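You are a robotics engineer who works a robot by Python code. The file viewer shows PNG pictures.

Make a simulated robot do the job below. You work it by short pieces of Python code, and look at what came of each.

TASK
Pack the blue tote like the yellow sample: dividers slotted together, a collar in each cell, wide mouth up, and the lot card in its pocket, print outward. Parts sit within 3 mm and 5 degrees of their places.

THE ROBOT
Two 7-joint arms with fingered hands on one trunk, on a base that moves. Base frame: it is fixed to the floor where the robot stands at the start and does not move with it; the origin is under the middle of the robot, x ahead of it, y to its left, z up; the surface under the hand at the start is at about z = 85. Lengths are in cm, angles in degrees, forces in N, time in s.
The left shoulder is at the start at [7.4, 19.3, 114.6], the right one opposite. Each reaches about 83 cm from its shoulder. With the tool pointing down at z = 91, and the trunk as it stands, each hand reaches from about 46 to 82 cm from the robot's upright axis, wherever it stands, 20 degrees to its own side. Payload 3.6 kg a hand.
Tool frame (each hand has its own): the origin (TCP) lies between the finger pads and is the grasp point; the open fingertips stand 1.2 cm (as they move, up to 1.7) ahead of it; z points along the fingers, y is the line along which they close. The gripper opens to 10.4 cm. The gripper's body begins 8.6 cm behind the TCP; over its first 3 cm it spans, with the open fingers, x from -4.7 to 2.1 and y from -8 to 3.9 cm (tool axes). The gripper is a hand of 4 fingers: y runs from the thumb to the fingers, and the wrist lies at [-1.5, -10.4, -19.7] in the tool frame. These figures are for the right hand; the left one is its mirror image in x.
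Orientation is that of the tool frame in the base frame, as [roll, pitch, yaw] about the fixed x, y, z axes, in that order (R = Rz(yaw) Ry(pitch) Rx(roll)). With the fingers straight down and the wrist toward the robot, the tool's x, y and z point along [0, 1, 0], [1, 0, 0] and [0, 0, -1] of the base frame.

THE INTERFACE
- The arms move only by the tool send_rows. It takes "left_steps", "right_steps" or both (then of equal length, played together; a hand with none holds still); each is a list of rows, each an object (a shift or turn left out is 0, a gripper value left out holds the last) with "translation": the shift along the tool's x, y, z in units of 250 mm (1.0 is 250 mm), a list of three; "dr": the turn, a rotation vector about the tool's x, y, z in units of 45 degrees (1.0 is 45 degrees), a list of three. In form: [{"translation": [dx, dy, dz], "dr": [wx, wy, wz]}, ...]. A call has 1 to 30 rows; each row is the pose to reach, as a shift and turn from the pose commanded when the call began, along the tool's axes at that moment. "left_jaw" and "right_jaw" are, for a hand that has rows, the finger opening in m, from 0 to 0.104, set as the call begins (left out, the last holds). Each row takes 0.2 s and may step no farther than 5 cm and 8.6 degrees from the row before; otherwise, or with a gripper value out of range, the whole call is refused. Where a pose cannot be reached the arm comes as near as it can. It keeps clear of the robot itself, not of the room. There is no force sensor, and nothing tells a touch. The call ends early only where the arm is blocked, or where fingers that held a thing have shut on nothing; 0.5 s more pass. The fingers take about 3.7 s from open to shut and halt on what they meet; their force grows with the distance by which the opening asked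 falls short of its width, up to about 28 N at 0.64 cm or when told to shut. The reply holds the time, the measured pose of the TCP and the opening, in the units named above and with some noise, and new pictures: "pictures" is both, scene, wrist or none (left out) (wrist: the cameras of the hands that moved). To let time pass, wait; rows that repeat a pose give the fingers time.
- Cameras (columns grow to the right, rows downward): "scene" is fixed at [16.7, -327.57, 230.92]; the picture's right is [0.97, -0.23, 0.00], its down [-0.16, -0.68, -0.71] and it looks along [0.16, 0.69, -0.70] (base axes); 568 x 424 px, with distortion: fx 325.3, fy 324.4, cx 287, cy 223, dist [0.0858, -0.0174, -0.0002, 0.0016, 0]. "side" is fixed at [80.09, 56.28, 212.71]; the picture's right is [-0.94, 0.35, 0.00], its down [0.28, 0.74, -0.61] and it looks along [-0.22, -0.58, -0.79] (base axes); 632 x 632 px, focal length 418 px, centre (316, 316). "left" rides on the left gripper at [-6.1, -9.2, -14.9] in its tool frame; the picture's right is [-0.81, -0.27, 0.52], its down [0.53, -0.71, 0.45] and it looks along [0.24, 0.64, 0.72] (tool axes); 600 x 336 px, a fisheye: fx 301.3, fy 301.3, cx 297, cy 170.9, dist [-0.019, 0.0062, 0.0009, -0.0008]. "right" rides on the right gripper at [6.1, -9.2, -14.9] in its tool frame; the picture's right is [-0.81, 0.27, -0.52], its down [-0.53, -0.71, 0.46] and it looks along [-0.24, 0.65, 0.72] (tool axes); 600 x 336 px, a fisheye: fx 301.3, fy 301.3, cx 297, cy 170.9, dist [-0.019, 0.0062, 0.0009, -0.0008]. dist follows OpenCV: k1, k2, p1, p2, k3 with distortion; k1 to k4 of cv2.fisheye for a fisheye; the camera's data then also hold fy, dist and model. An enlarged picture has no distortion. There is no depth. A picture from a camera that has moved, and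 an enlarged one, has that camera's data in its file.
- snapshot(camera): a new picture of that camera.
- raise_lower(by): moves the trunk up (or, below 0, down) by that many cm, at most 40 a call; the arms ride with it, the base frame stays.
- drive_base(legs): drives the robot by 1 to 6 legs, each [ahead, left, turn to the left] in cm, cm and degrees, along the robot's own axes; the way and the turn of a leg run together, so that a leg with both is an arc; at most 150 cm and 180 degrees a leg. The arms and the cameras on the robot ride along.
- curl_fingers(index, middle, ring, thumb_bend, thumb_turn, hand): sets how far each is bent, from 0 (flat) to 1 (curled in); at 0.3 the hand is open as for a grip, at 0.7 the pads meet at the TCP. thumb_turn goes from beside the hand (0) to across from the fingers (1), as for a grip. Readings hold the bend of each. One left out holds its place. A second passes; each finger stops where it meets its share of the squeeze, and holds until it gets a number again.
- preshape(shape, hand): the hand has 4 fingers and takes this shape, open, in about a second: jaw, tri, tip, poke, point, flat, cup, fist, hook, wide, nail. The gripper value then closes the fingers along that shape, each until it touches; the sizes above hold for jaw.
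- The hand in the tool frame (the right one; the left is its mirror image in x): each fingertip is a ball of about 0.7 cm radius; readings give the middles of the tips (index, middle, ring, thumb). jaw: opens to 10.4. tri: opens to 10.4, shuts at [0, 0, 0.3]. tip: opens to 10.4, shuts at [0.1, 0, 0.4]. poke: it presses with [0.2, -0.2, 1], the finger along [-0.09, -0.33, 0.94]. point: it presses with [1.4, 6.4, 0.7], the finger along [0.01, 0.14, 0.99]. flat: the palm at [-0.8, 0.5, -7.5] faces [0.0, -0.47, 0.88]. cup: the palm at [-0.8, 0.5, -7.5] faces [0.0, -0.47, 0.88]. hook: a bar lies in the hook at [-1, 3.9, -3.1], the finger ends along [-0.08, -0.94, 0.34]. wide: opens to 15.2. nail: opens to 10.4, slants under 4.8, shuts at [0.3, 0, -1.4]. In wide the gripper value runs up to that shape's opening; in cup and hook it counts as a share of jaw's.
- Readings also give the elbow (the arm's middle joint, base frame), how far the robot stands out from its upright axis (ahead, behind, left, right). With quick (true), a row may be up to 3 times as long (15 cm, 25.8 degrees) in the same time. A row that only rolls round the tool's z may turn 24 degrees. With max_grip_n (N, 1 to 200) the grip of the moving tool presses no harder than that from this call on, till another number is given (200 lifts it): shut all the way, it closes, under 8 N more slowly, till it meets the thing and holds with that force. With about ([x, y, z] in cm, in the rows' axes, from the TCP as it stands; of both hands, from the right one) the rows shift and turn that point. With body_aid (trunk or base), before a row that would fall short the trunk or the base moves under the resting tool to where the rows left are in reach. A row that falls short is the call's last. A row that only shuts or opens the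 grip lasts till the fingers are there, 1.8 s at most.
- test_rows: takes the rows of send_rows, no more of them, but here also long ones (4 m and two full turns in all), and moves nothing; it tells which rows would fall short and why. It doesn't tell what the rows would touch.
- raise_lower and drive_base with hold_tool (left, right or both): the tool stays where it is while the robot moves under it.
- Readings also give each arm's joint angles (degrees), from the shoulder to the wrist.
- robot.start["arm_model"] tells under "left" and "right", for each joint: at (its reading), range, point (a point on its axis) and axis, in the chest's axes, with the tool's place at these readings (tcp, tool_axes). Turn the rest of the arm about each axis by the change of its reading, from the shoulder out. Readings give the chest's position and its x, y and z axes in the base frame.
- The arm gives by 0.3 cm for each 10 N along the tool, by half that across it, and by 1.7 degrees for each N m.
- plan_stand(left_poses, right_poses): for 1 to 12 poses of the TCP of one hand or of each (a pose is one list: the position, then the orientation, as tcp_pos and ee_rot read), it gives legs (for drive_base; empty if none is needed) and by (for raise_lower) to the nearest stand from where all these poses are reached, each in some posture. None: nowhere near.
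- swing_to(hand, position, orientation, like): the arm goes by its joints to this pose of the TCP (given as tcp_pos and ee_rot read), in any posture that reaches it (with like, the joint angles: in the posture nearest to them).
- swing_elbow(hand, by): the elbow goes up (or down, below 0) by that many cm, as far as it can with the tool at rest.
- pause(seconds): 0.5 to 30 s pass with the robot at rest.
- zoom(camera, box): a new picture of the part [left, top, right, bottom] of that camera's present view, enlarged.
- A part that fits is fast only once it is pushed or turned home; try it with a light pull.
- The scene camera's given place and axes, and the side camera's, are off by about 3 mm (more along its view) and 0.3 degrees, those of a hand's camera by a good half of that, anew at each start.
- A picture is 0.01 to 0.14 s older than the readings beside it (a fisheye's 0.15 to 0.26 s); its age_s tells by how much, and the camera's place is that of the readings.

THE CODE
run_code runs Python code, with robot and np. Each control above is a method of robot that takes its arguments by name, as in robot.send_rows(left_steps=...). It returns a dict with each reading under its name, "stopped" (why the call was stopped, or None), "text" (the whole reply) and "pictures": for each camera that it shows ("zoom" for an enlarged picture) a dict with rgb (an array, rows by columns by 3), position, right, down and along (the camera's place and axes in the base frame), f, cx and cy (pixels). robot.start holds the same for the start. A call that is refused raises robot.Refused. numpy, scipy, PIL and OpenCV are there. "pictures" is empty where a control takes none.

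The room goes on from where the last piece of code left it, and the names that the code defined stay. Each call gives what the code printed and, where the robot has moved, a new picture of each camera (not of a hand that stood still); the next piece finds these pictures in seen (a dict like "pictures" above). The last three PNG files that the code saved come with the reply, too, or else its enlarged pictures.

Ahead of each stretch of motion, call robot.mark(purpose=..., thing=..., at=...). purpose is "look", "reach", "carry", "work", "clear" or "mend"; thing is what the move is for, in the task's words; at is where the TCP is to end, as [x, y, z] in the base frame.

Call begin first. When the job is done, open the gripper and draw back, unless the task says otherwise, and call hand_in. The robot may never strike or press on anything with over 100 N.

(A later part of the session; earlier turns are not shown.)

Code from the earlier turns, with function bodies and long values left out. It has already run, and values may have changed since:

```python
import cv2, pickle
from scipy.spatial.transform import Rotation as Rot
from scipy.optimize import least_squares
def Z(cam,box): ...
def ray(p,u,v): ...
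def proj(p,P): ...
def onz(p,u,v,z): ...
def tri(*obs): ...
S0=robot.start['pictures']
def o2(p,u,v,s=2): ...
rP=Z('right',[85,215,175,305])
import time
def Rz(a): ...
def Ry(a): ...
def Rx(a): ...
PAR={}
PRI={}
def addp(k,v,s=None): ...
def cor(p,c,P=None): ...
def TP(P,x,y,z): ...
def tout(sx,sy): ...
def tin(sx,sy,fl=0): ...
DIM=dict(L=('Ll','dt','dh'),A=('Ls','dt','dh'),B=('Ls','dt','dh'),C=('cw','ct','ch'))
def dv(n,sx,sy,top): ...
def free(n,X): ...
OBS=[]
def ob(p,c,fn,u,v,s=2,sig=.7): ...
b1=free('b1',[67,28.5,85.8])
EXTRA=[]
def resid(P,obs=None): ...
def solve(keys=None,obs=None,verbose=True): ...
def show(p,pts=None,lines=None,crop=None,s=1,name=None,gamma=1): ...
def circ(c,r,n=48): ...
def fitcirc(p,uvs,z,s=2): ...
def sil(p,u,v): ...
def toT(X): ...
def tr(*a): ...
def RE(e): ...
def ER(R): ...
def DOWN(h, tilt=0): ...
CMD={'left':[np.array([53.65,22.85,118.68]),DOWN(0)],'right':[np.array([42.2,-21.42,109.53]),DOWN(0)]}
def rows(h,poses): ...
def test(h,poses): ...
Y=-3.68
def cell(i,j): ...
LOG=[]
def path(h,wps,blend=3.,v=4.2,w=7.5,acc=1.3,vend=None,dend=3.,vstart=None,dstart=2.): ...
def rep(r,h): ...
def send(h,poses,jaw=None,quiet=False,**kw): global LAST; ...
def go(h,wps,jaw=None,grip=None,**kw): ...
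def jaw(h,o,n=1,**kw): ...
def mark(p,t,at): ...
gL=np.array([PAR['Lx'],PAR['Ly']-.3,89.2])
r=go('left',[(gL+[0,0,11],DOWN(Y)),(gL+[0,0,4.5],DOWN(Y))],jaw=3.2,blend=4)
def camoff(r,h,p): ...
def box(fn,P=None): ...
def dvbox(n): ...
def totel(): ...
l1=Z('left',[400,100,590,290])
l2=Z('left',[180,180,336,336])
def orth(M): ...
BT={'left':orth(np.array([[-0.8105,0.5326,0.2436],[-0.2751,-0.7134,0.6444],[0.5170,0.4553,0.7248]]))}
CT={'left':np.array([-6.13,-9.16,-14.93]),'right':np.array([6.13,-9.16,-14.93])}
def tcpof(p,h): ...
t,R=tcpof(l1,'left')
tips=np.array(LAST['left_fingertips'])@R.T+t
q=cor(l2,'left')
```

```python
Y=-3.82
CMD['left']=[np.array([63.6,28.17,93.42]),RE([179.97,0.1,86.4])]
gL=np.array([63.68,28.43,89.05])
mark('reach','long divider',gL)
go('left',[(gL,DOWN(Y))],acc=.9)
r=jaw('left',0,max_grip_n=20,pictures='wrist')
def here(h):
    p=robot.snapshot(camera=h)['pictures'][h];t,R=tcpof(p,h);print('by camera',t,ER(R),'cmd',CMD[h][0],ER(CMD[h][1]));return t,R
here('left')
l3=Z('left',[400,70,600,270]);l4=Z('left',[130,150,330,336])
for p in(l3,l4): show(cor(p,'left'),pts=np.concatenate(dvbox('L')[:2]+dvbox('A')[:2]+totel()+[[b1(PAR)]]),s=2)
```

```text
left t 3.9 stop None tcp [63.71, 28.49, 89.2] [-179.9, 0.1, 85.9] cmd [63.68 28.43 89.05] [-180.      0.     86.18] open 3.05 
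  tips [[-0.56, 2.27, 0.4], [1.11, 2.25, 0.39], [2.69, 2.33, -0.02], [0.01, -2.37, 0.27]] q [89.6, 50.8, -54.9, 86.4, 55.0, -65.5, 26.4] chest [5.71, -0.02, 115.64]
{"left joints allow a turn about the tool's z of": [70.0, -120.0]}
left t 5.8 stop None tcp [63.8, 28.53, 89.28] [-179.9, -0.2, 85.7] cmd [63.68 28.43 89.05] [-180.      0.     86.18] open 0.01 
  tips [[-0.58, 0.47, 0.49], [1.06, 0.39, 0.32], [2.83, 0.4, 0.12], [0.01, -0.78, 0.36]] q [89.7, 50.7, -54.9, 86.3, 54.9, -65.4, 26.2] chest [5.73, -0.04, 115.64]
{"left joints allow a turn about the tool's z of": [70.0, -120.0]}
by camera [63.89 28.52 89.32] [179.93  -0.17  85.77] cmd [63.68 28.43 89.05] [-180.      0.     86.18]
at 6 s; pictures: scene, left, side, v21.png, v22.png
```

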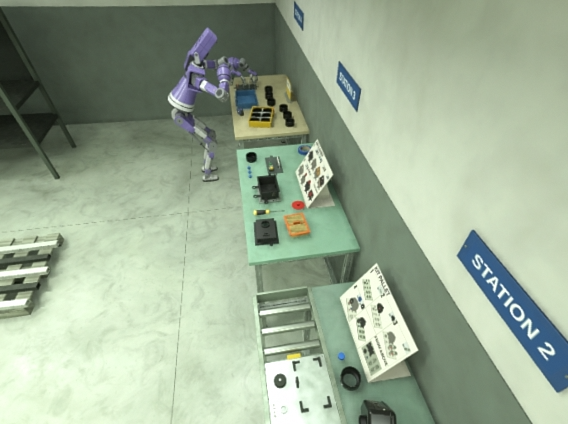

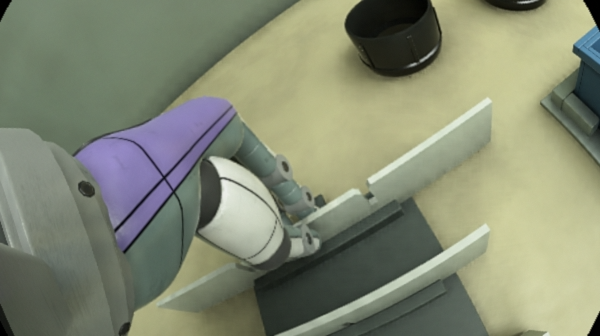

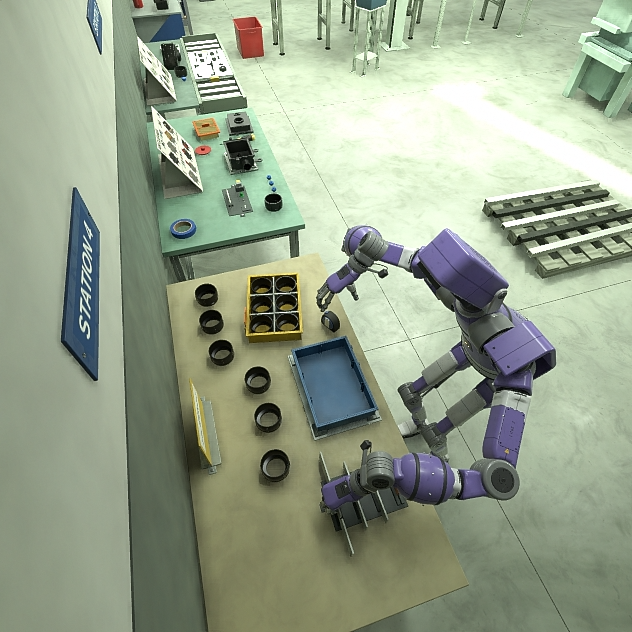

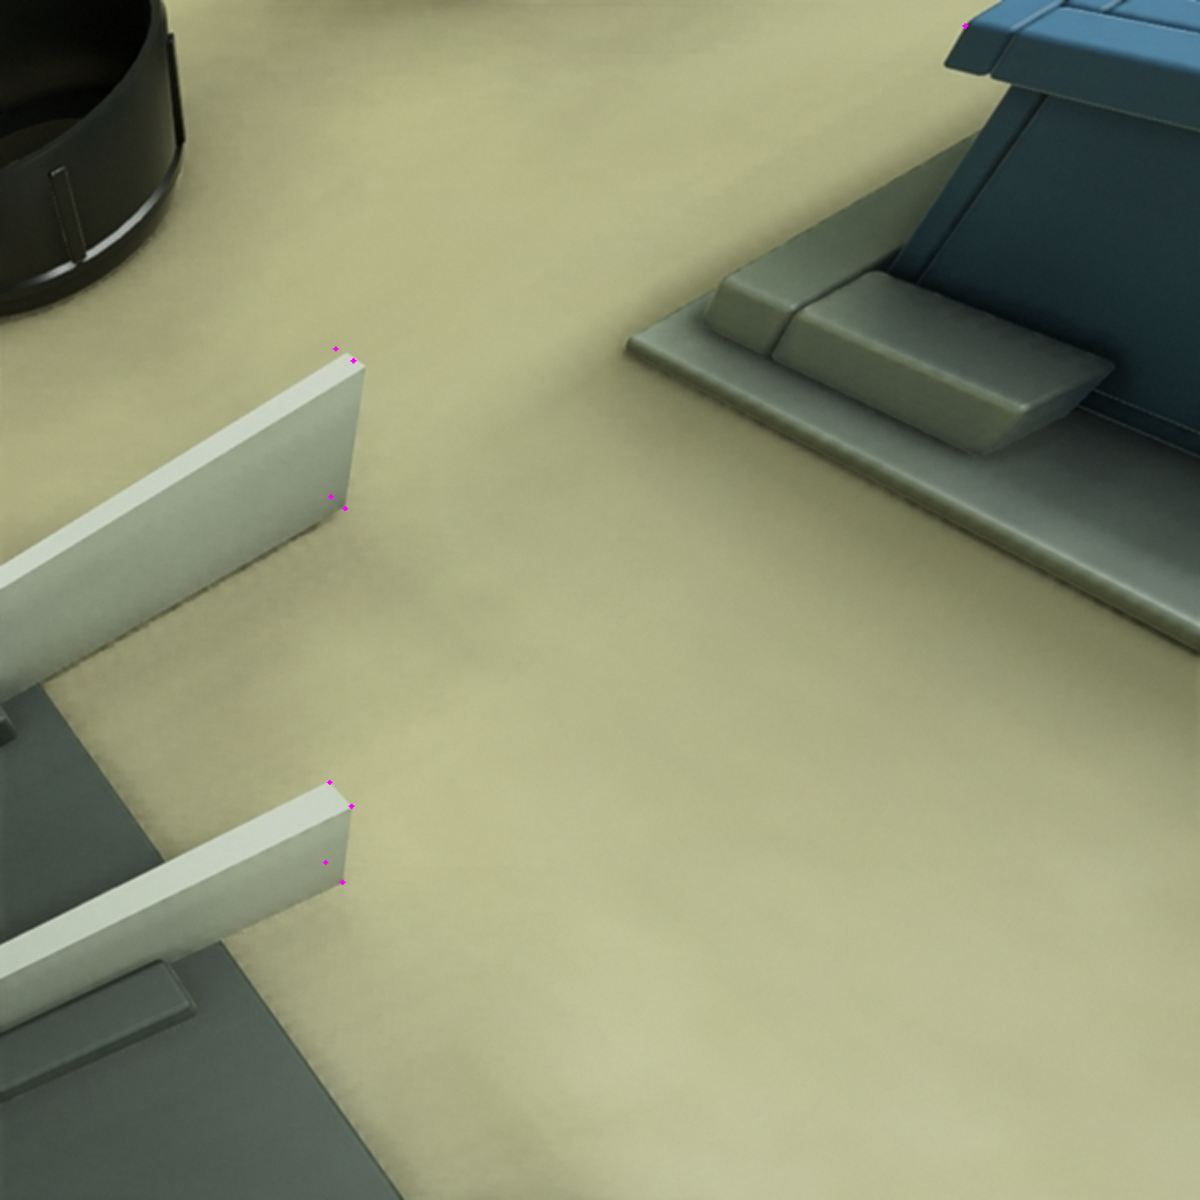

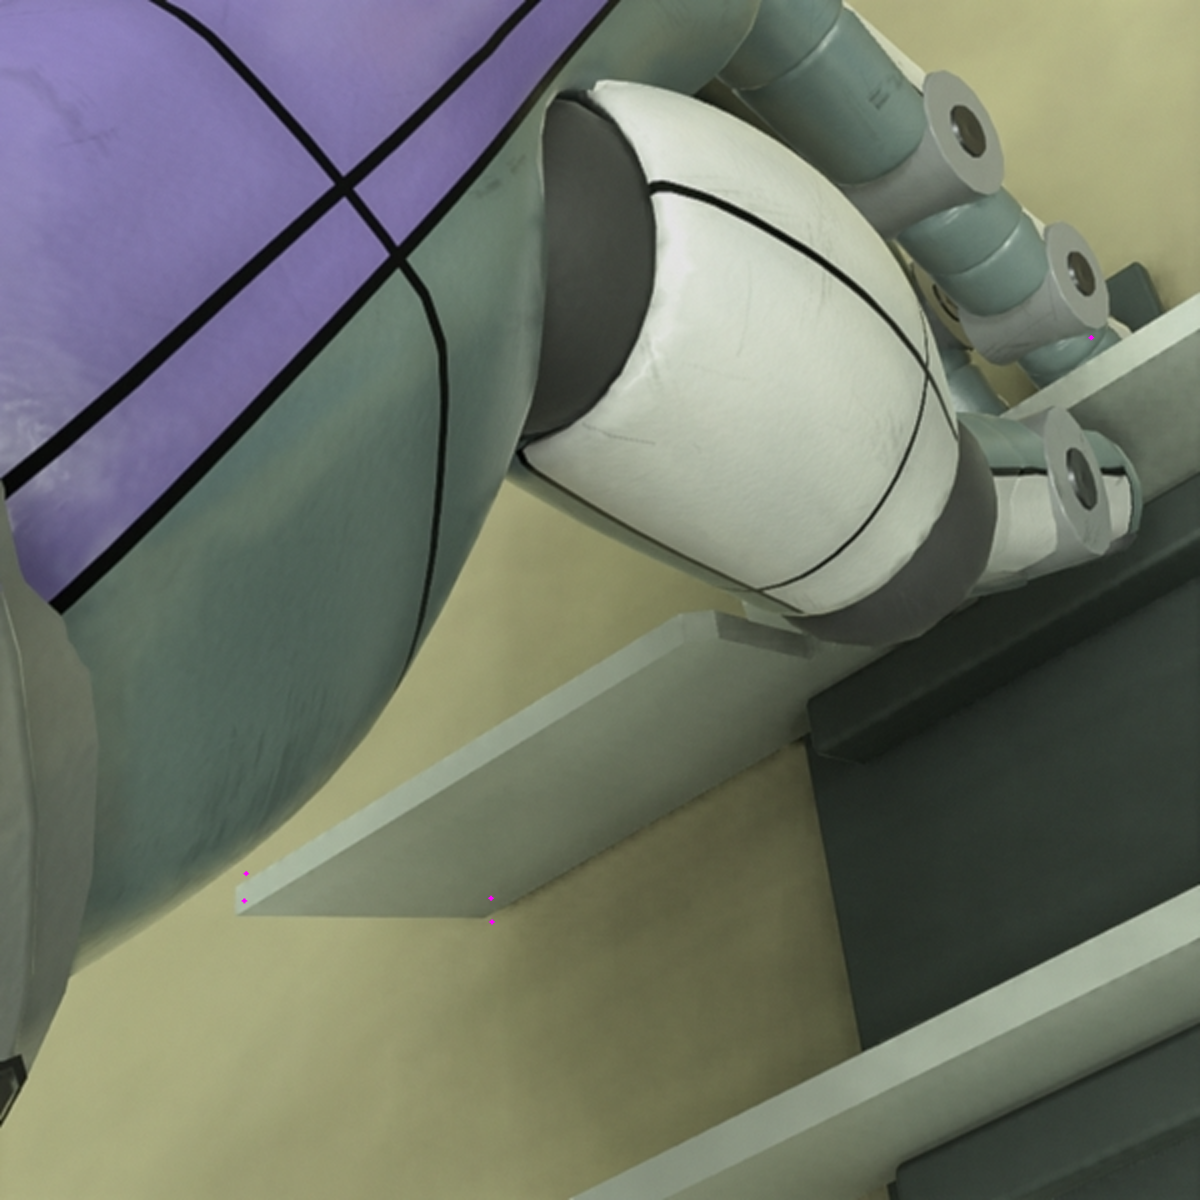

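```python
for fn,u,v in [(dv('A',1,-1,1),329,783),(dv('A',-1,-1,1),351,806),(dv('A',-1,-1,0),343,882),(tout(1,1),966,25)]: ob(l3,'left',fn,u,v)
Y=-3.86
pL=np.array([49.85,-6.7,89.6])
mark('carry','long divider',pL)
go('left',[([63.68,28.43,99],DOWN(Y)),([*pL[:2],99],DOWN(Y)),([*pL[:2],95.9],DOWN(Y))],blend=[2.5,2],vstart=1,dstart=1.5)
here('left')
h1=Z('left',[400,70,600,270]);h2=Z('left',[130,150,330,336]);h3=Z('right',[20,40,280,300]);h4=Z('side',[280,330,388,438])
for p in(h1,h3,h4): show(p,s=2)
```

```text
left t 9.5 stop None tcp [49.94, -6.44, 96.3] [-179.9, 0.0, 86.0] cmd [49.85 -6.7  95.9 ] [180.     0.    86.14] open 0.01 
  tips [[-0.78, 0.48, 0.48], [1.13, 0.48, 0.42], [2.87, 0.06, -0.03], [-0.14, -0.76, 0.36]] q [105.5, 12.9, -72.8, 108.4, 42.8, -102.5, 77.8] chest [5.72, -0.03, 115.64]
{"left joints allow a turn about the tool's z of": [170.0, -70.0]}
by camera [50.03 -6.37 96.33] [-179.87    0.06   85.93] cmd [49.85 -6.7  95.9 ] [180.     0.    86.14]
at 10 s; pictures: scene, left, side, v23.png, v24.png, v25.png
```

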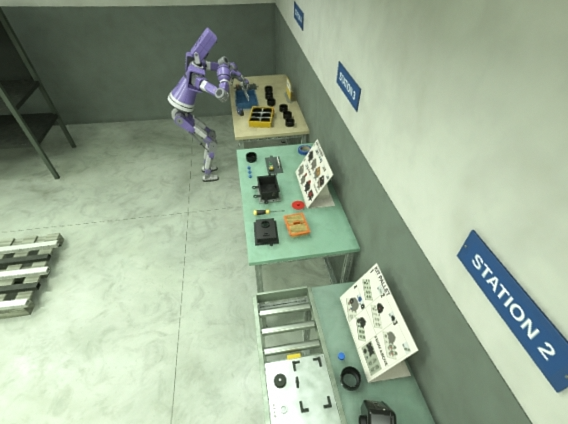

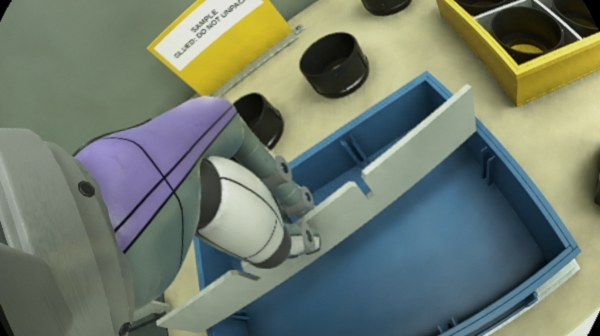

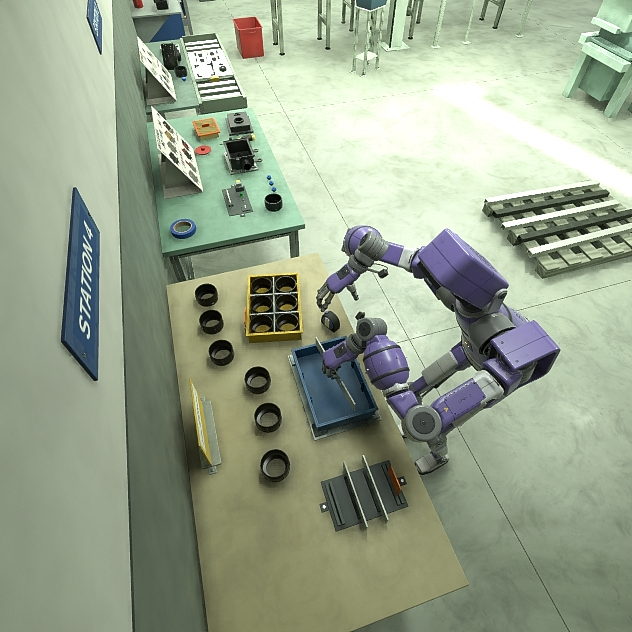

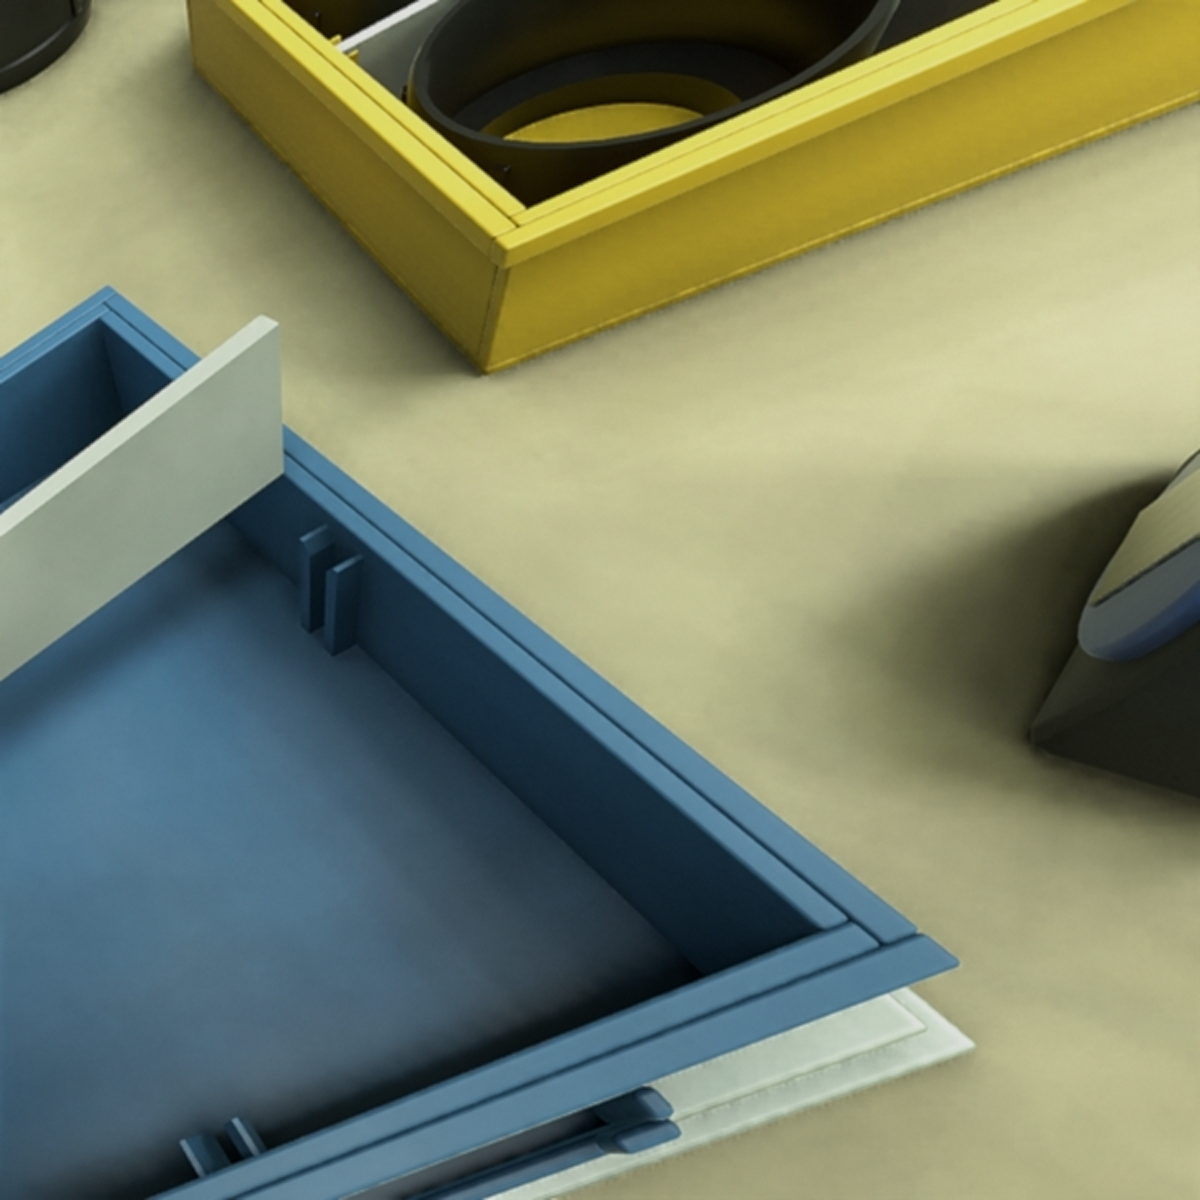

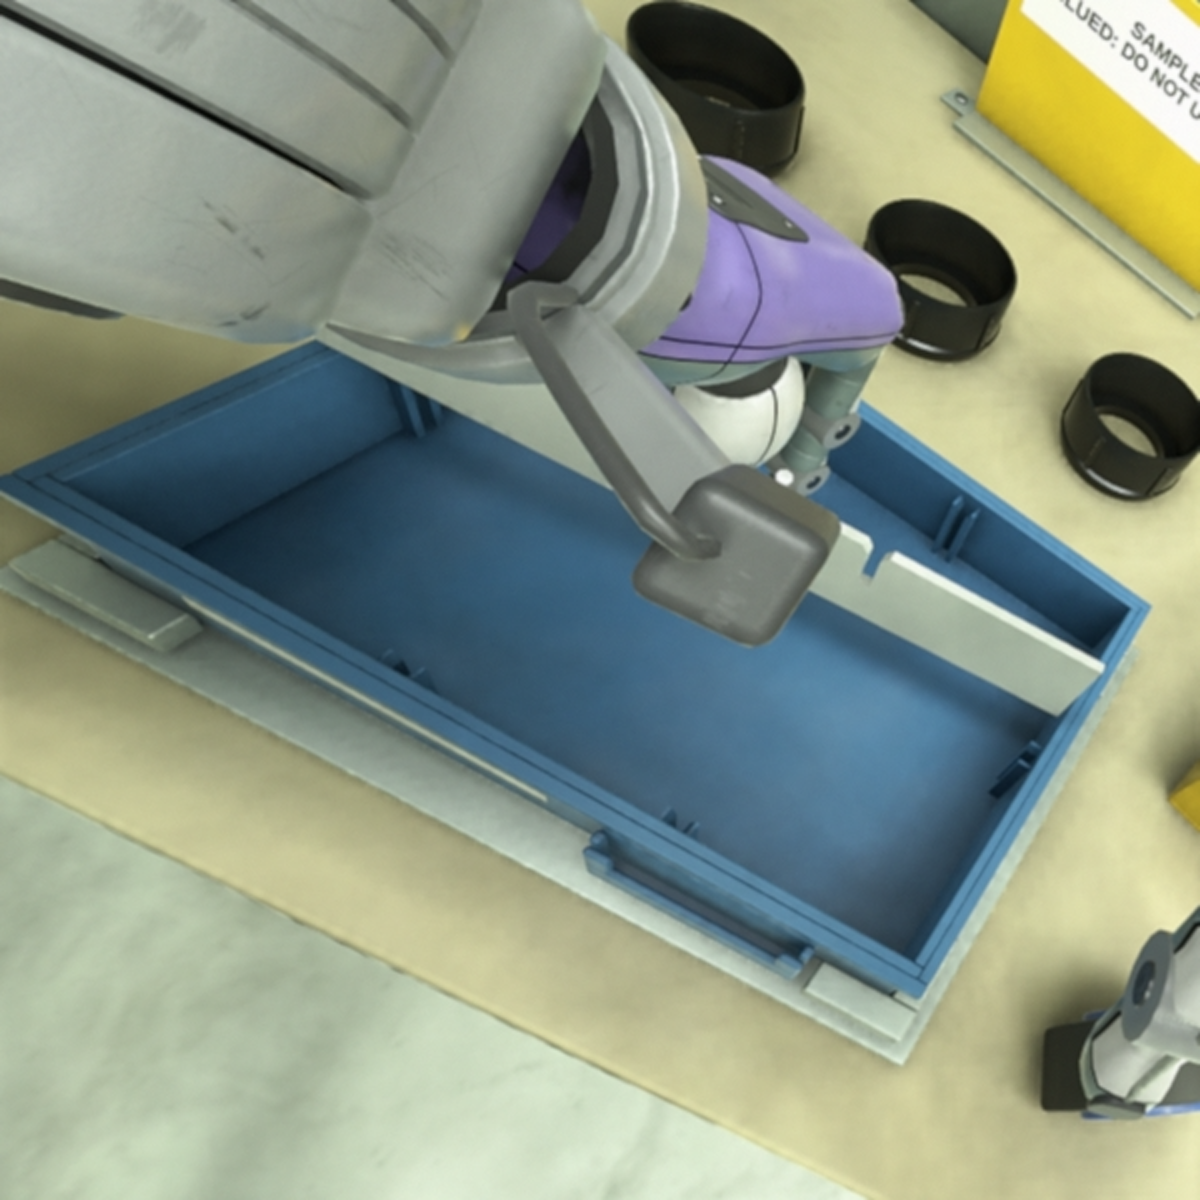

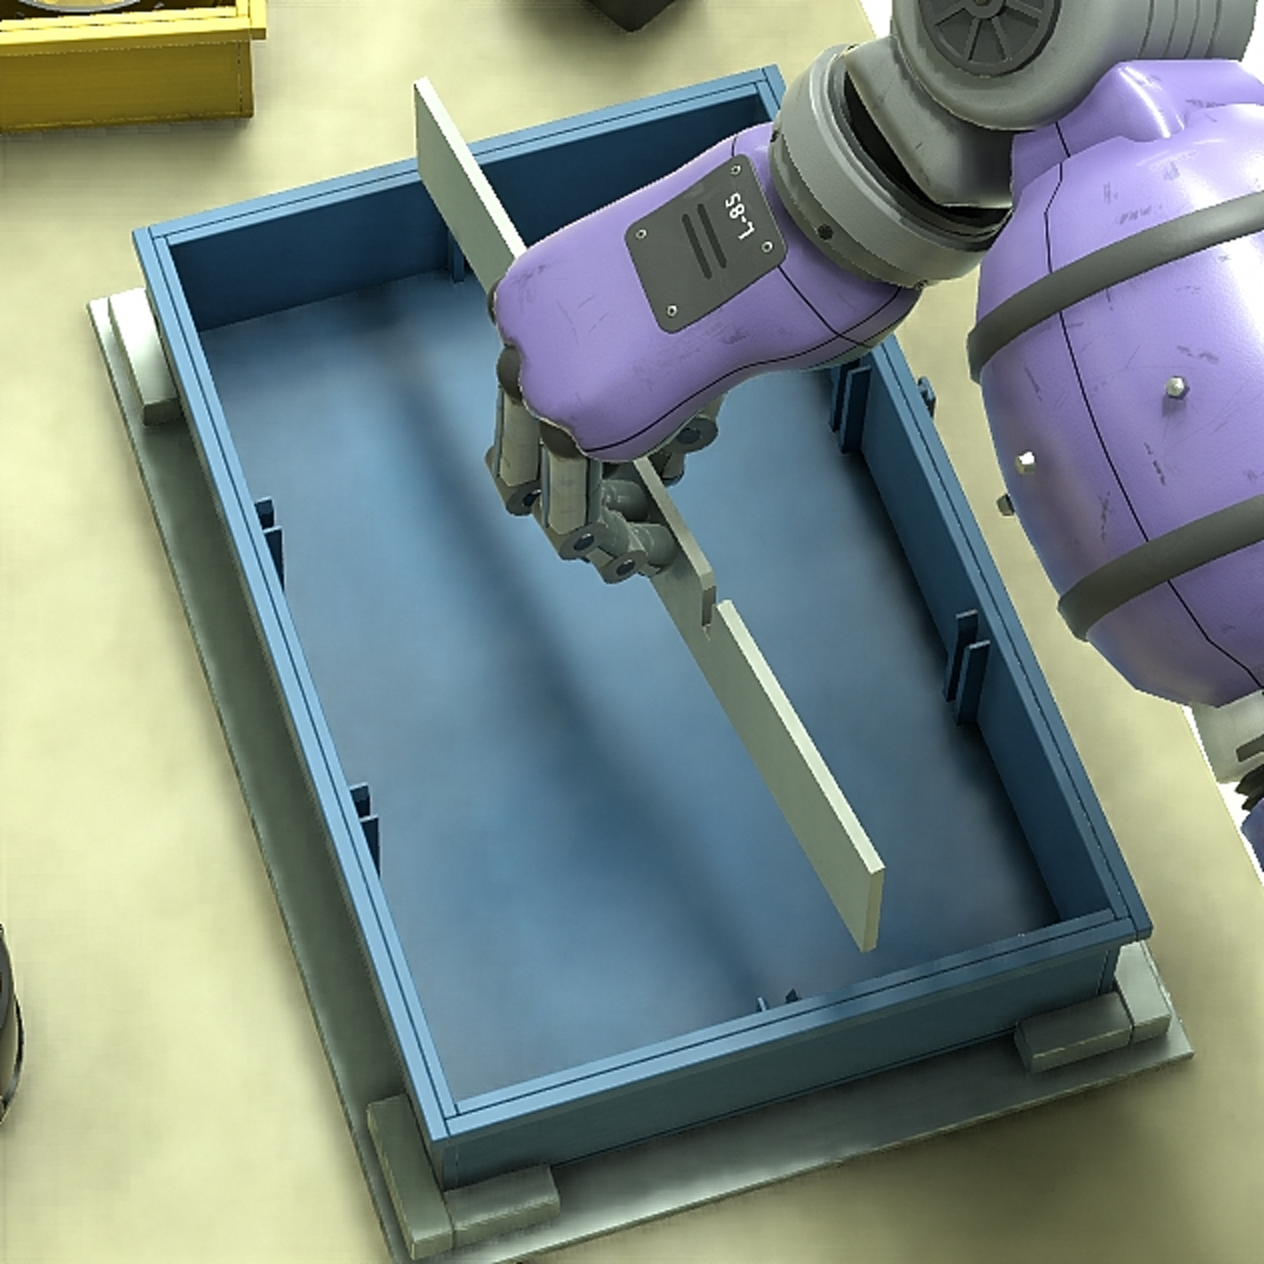

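```python
h5=Z('right',[150,140,270,260])
show(h2,s=2);show(h5,s=2)
```

```text
at 10 s; pictures: v26.png, v27.png
```

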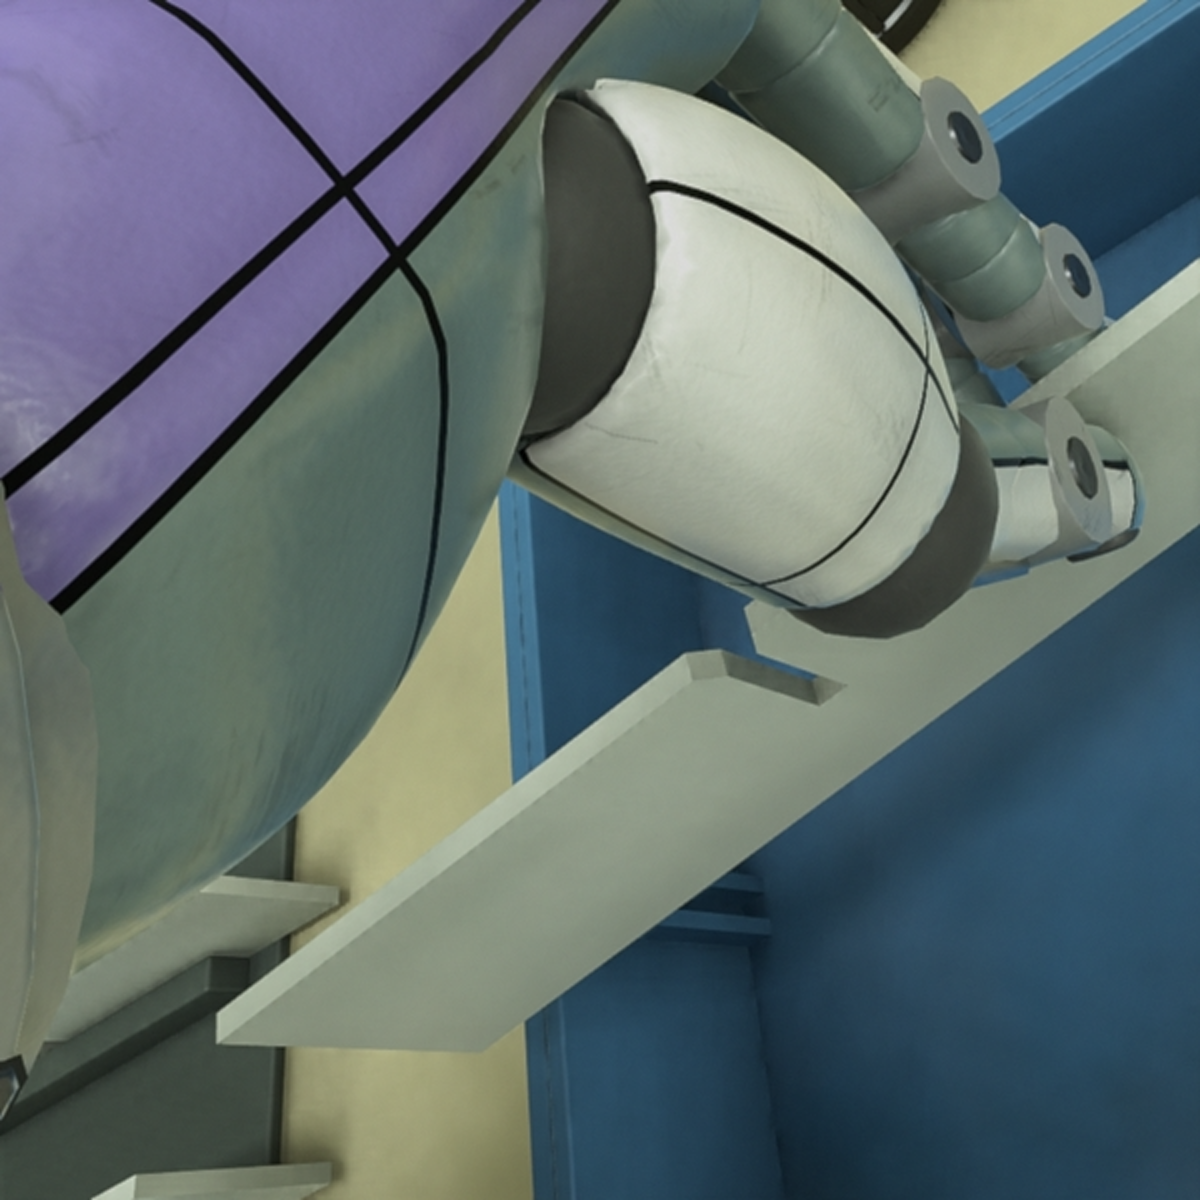

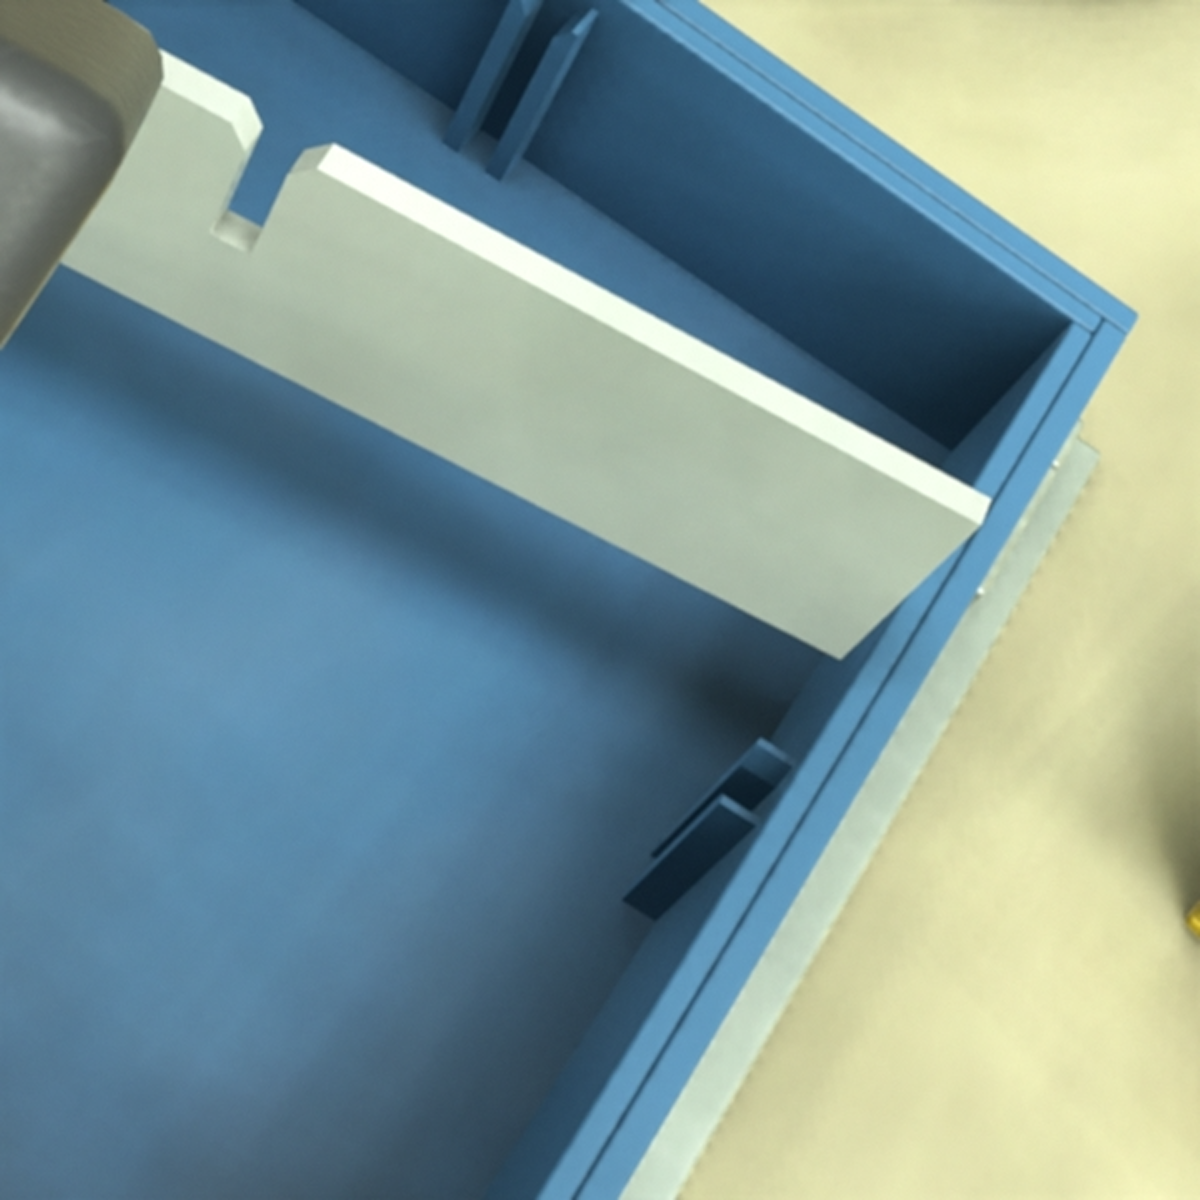

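```python
def body(n,dims,X,R0=np.eye(3)):
    # a plate; its frame is at the middle of its lower edge
    for i in range(3): addp(f'{n}p{i}',X[i]);addp(f'{n}w{i}',0)
    BR[n]=(R0,dims)
    def c(sx,sy,top):
        def fn(P):
            X,R=bpose(n,P);return X+R@[sx*P[dims[1]]/2,sy*P[dims[0]]/2,top*P[dims[2]]]
        return fn
    return c
BR={}
def bpose(n,P=None):
    P=P or PAR
    return np.array([P[f'{n}p{i}'] for i in range(3)]),BR[n][0]@cv2.Rodrigues(np.radians([P[f'{n}w{i}'] for i in range(3)]))[0]
H=body('H1',DIM['L'],[50,-6.4,92.5],Rz(2))
for fn,u,v in [(H(1,-1,1),262,315),(H(-1,-1,1),279,323),(H(-1,-1,0),284,472),(tout(1,-1),108,285),(tin(1,-1),102,320),(tout(-1,-1),962,963),(tin(-1,-1),826,930)]: ob(h1,'left',fn,u,v)
for fn,u,v in [(H(1,1,1),217,1014),(H(-1,1,1),217,1043),(H(-1,1,0),482,1052),(dv('A',1,-1,0),338,886),(dv('A',-1,-1,0),339,906),(dv('B',1,-1,0),330,1162),(dv('B',1,-1,1),134,1175)]: ob(h2,'left',fn,u,v)
for fn,u,v in [(H(1,-1,1),991,500),(H(-1,-1,1),982,524),(H(-1,-1,0),841,660),(tout(1,-1),1139,316),(tin(1,-1),1070,320)]: ob(h5,'right',fn,u,v)
for fn,u,v in [(H(1,-1,1),414,82),(H(-1,-1,1),427,77),(H(1,1,1),871,873),(H(-1,1,1),886,867),(H(1,1,0),862,951),(H(-1,1,0),876,946),(H(1,-1,0),417,171),(tout(-1,1),1153,929)]: ob(h4,'side',fn,u,v)
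sd=solve()
X,R=bpose('H1');print(toT(X),ER(Rz(-PAR['tyaw'])@R))
tH,RH=tcpof(h1,'left');print('in hand',RH.T@(X-tH))
def onplane(p,u,v,X,n):
    o,d=ray(p,u,v);return o+d*((X-o)@n)/(d@n)
q=cor(h5,'right')
for uv in[(213,234),(250,252),(232,123),(318,168),(246,151),(286,174)]: print(R.T@(onplane(q,uv[0]/2,uv[1]/2,X-R[:,0]*.2,R[:,0])-X))
q=cor(h1,'left')
for uv in[(303,626),(311,633),(325,646),(334,655),(357,644)]: print(toT(onz(q,uv[0]/2,uv[1]/2,PAR['tz']-PAR['td'])))
print(tr((h1,'left',326,526),(h5,'right',793,762)),tr((h1,'left',361,557),(h5,'right',756,818)))
print('pocket',tr((h1,'left',655,1102),(rP,'right',972,695)),tr((h1,'left',648,1134),(rP,'right',925,722)))
```

```text
rms 0.746082426573382 max 2.1205364844187056
side_t0=0.26±0.22; side_r0=0.16±0.08; side_t1=-0.19±0.21; side_r1=0.24±0.08; side_t2=-0.06±0.17; side_r2=0.13±0.06; scene_t0=-0.00±0.30; scene_r0=-0.00±0.30; scene_t1=-0.00±0.30; scene_r1=-0.00±0.30; scene_t2=-0.00±0.60; scene_r2=-0.00±0.30; left_t0=-0.05±0.14; left_r0=-0.09±0.03; left_t1=0.27±0.13; left_r1=0.11±0.03; left_t2=-0.62±0.21; left_r2=0.00±0.03; right_t0=0.01±0.13; right_r0=-0.06±0.06; right_t1=0.27±0.14; right_r1=0.03±0.06; right_t2=-0.24±0.21; right_r2=-0.12±0.03; tx=49.55±0.17; ty=-6.38±0.13; tz=91.27±0.19; tyaw=-3.68±0.03; ta=9.27±0.01; tb=14.02±0.01; tw=0.87±0.01; td=5.07±0.04; dt=0.39±0.01; dh=4.60±0.01; Ll=27.83±0.02; Ls=18.36±0.02; cw=7.03±0.02; ct=0.32±0.02; ch=6.24±0.05; Lx=63.31±0.17; Ly=28.75±0.13; Lyaw=-3.61±0.04; Llean=0.22±0.24; Ax=57.33±0.17; Ay=29.14±0.13; Ayaw=-3.64±0.07; Alean=0.26±0.17; Bx=51.36±0.17; By=29.54±0.13; Byaw=-3.55±0.06; Blean=0.11±0.21; Cx=45.20±0.36; Cy=29.93±0.13; Cyaw=-3.74±0.16; Clean=0.10±2.92; rz=85.65±0.19; b10=66.49±0.17; b11=28.54±0.13; b12=85.98±0.20; b20=42.14±0.17; b21=30.10±0.13; b22=85.99±0.21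; k10=42.97±0.17; k11=23.08±0.13; k12=85.59±0.20; k20=43.85±0.17; k21=36.96±0.13; k22=85.71±0.21; H1p0=49.20±0.17; H1w0=1.23±0.08; H1p1=-6.14±0.13; H1w1=1.12±0.20; H1p2=92.77±0.19; H1w2=2.06±0.06
[-0.37  0.21  1.5 ] [1.25 1.09 7.76]
in hand [ 0.17 -0.83  3.56]
[-0.2  -4.49  2.27]
[-0.2  -4.95  2.3 ]
[-0.2  -4.21  4.59]
[-0.2  -5.23  4.61]
[-0.2  -4.46  4.21]
[-0.2  -4.95  4.18]
[  0.51 -13.43  -5.07]
[  0.24 -13.44  -5.07]
[ -0.23 -13.46  -5.07]
[ -0.55 -13.45  -5.07]
[ -0.57 -14.04  -5.07]
(array([  0.57, -14.01,  -0.62]), array([0., 0.])) (array([ -0.49, -13.96,  -0.52]), array([0.02, 0.02]))
pocket (array([-10.42, -10.79,  -0.65]), array([0.01, 0.01])) (array([-10.78, -10.53,  -1.34]), array([0., 0.]))
at 10 s; pictures: none, as the robot has not moved
```

```python
VIEWS={}
def vkey(p,c):
    if c not in('left','right'): return None
    k=(c,)+tuple(np.round(p['position'],2))
    if k not in VIEWS:
        VIEWS[k]=f'V{len(VIEWS)}'
        for i in range(3): addp(f'{VIEWS[k]}_t{i}',0,.05);addp(f'{VIEWS[k]}_r{i}',0,.06)
    return VIEWS[k]
for o in OBS: vkey(o[0],o[1])
def cor(p,c,P=None):
    v=vkey(p,c);P=P or PAR
    B=orth(np.stack([p['right'],p['down'],p['along']],1))
    t=np.array([P[f'{c}_t{i}']+(P[f'{v}_t{i}'] if v else 0) for i in range(3)])
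    w=np.array([P[f'{c}_r{i}']+(P[f'{v}_r{i}'] if v else 0) for i in range(3)])
    q=dict(p); q['position']=p['position']+B@t
    q['right'],q['down'],q['along']=(B@cv2.Rodrigues(np.radians(w))[0]).T
    return q
def ob(p,c,fn,u,v,s=2,sig=.7): vkey(p,c);OBS.append((p,c,fn,np.array([u,v])/s,sig))
def gripcon(P,tH=tH,RH=RH):
    X,R=bpose('H1',P);return (tH+RH@[0,-.17,.4]-X)@R[:,0]/.07
EXTRA.append(gripcon)
ob(l2,'left',(lambda P,X=tips[0]:X),935,118,sig=3);ob(l2,'left',(lambda P,X=tips[1]:X),808,198,sig=3)
def solve(keys=None,obs=None,verbose=True,extra=True):
    keys=keys or [k for k in PAR if not k.startswith('scene')]
    x0=np.array([PAR[k] for k in keys]);pk=[(k,)+PRI[k] for k in keys if k in PRI]
    def f(x):
        P=dict(PAR);P.update(zip(keys,x0+x))
        return np.concatenate(resid(P,obs)+[[(P[k]-m)/s for k,m,s in pk]]+[np.atleast_1d(e(P)) for e in (EXTRA if extra else [])])
    r=least_squares(f,np.zeros(len(keys))+1e-3,loss='soft_l1',f_scale=3,max_nfev=40)
    PAR.update(zip(keys,x0+r.x)); C=np.linalg.pinv(r.jac.T@r.jac); sd=dict(zip(keys,np.sqrt(np.diag(C))))
    print('rms',np.sqrt(np.mean(r.fun**2)),'max',np.abs(r.fun).max(),r.nfev)
    if verbose: print('; '.join(f'{k}={PAR[k]:.2f}±{sd[k]:.2f}' for k in keys))
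    return sd
t0=time.time();sd=solve();print(time.time()-t0)
X,R=bpose('H1');print(toT(X),ER(Rz(-PAR['tyaw'])@R));print('in hand',RH.T@(X-tH))
```

```text
rms 0.5897219761090091 max 2.161520335400837 13
side_t0=-0.03±0.19; side_r0=0.14±0.07; side_t1=0.06±0.19; side_r1=0.15±0.08; side_t2=0.10±0.16; side_r2=0.20±0.08; left_t0=0.01±0.05; left_r0=-0.03±0.08; left_t1=-0.03±0.06; left_r1=-0.09±0.07; left_t2=-0.08±0.11; left_r2=0.08±0.07; right_t0=0.05±0.10; right_r0=0.03±0.08; right_t1=0.07±0.08; right_r1=0.04±0.08; right_t2=0.31±0.11; right_r2=-0.04±0.08; tx=50.14±0.06; ty=-6.39±0.06; tz=91.01±0.11; tyaw=-3.68±0.07; ta=9.26±0.02; tb=14.03±0.02; tw=0.87±0.01; td=5.06±0.04; dt=0.39±0.01; dh=4.60±0.02; Ll=27.83±0.04; Ls=18.35±0.03; cw=7.03±0.02; ct=0.32±0.02; ch=6.15±0.05; Lx=63.90±0.07; Ly=28.72±0.06; Lyaw=-3.67±0.08; Llean=0.06±0.24; Ax=57.92±0.07; Ay=29.11±0.06; Ayaw=-3.65±0.10; Alean=0.13±0.17; Bx=51.95±0.07; By=29.50±0.06; Byaw=-3.59±0.09; Blean=0.03±0.20; Cx=45.79±0.32; Cy=29.88±0.07; Cyaw=-3.74±0.17; Clean=0.10±2.92; rz=85.47±0.11; b10=67.07±0.08; b11=28.51±0.06; b12=85.81±0.12; b20=42.75±0.07; b21=30.05±0.07; b22=85.73±0.14; k10=43.57±0.07; k11=23.04±0.07; k12=85.38±0.12; k20=44.45±0.08; k21=36.91±0.07; k22=85.46±0.14; H1p0=49.77±0.06; H1w0=1.25±0.08; H1p1=-6.17±0.06; H1w1=1.01±0.20; H1p2=92.53±0.11; H1w2=2.03±0.08; V0_t0=0.00±0.05; V0_r0=0.00±0.06; V0_t1=0.01±0.05; V0_r1=0.00±0.06; V0_t2=0.01±0.05; V0_r2=-0.01±0.06; V1_t0=0.06±0.04; V1_r0=-0.01±0.05; V1_t1=0.00±0.04; V1_r1=0.07±0.05; V1_t2=-0.00±0.04; V1_r2=-0.03±0.05; V2_t0=-0.03±0.03; V2_r0=0.01±0.05; V2_t1=-0.01±0.03; V2_r1=-0.02±0.05; V2_t2=-0.01±0.03; V2_r2=0.06±0.05; V3_t0=-0.04±0.03; V3_r0=0.00±0.06; V3_t1=-0.00±0.03; V3_r1=-0.01±0.06; V3_t2=0.01±0.04; V3_r2=0.00±0.05; V4_t0=0.01±0.04; V4_r0=-0.02±0.05; V4_t1=0.01±0.04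; V4_r1=-0.04±0.05; V4_t2=0.00±0.04; V4_r2=-0.02±0.05
4.5375075340271
[-0.38  0.2   1.52] [1.27 0.99 7.72]
in hand [ 0.19 -0.26  3.8 ]
at 10 s; pictures: none, as the robot has not moved
```

```python
def TR(): return Rz(PAR['tyaw'])
def toward(h,X,R,Xt,Rt,tcp):
    # command that takes a held body from (X,R) to (Xt,Rt); tcp is the true present TCP
    dR=Rt@R.T; new=Xt+dR@(tcp-X)
    return CMD[h][0]+(new-tcp),dR@CMD[h][1]
INH=(RH.T@(X-tH),RH.T@R)
tgt=toward('left',X,R,TP(PAR,0,0,.35),TR(),tH)
print(tgt[0],ER(tgt[1]))
go('left',[tgt],acc=.9)
t,Rr=here('left')
Xp,Rp=t+Rr@INH[0],Rr@INH[1];print('pred',toT(Xp),ER(TR().T@Rp))
H=body('H2',DIM['L'],Xp,Rp)
def zat(cam,X,half):
    p=robot.snapshot(camera=cam)['pictures'][cam];u,v=proj(p,X)[0];Hh,W=p['rgb'].shape[:2]
    u=np.clip(u,half,W-half);v=np.clip(v,half,Hh-half)
    return Z(cam,[u-half,v-half,u+half,v+half])
g1=zat('left',TP(PAR,3,-14,1),60);g2=Z('right',[150,140,270,260]);g3=Z('side',[280,330,388,438]);g4=Z('left',[130,150,330,336])
for p,c in((g1,'left'),(g2,'right'),(g3,'side')): show(cor(p,c),pts=np.concatenate(box(H)[:2]+totel()),s=2)
```

```text
[50.13 -6.87 94.74] [178.85   1.12  78.42]
left t 10.9 stop None tcp [50.15, -6.55, 94.9] [179.1, 0.9, 78.5] cmd [50.13 -6.87 94.74] [178.85   1.12  78.42] open 0.01 
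  tips [[-0.78, 0.48, 0.48], [1.13, 0.48, 0.42], [2.87, 0.06, -0.03], [-0.07, -0.87, 0.33]] q [103.5, 15.9, -73.3, 110.1, 41.9, -95.4, 71.7] chest [5.71, -0.02, 115.64]
{"left joints allow a turn about the tool's z of": [180.0, -80.0]}
by camera [50.25 -6.63 94.91] [179.08   0.91  78.38] cmd [50.13 -6.87 94.74] [178.85   1.12  78.42]
pred [-0.05 -0.08  0.1 ] [0.28 0.07 0.17]
at 11 s; pictures: scene, left, side, v28.png, v29.png, v30.png
```

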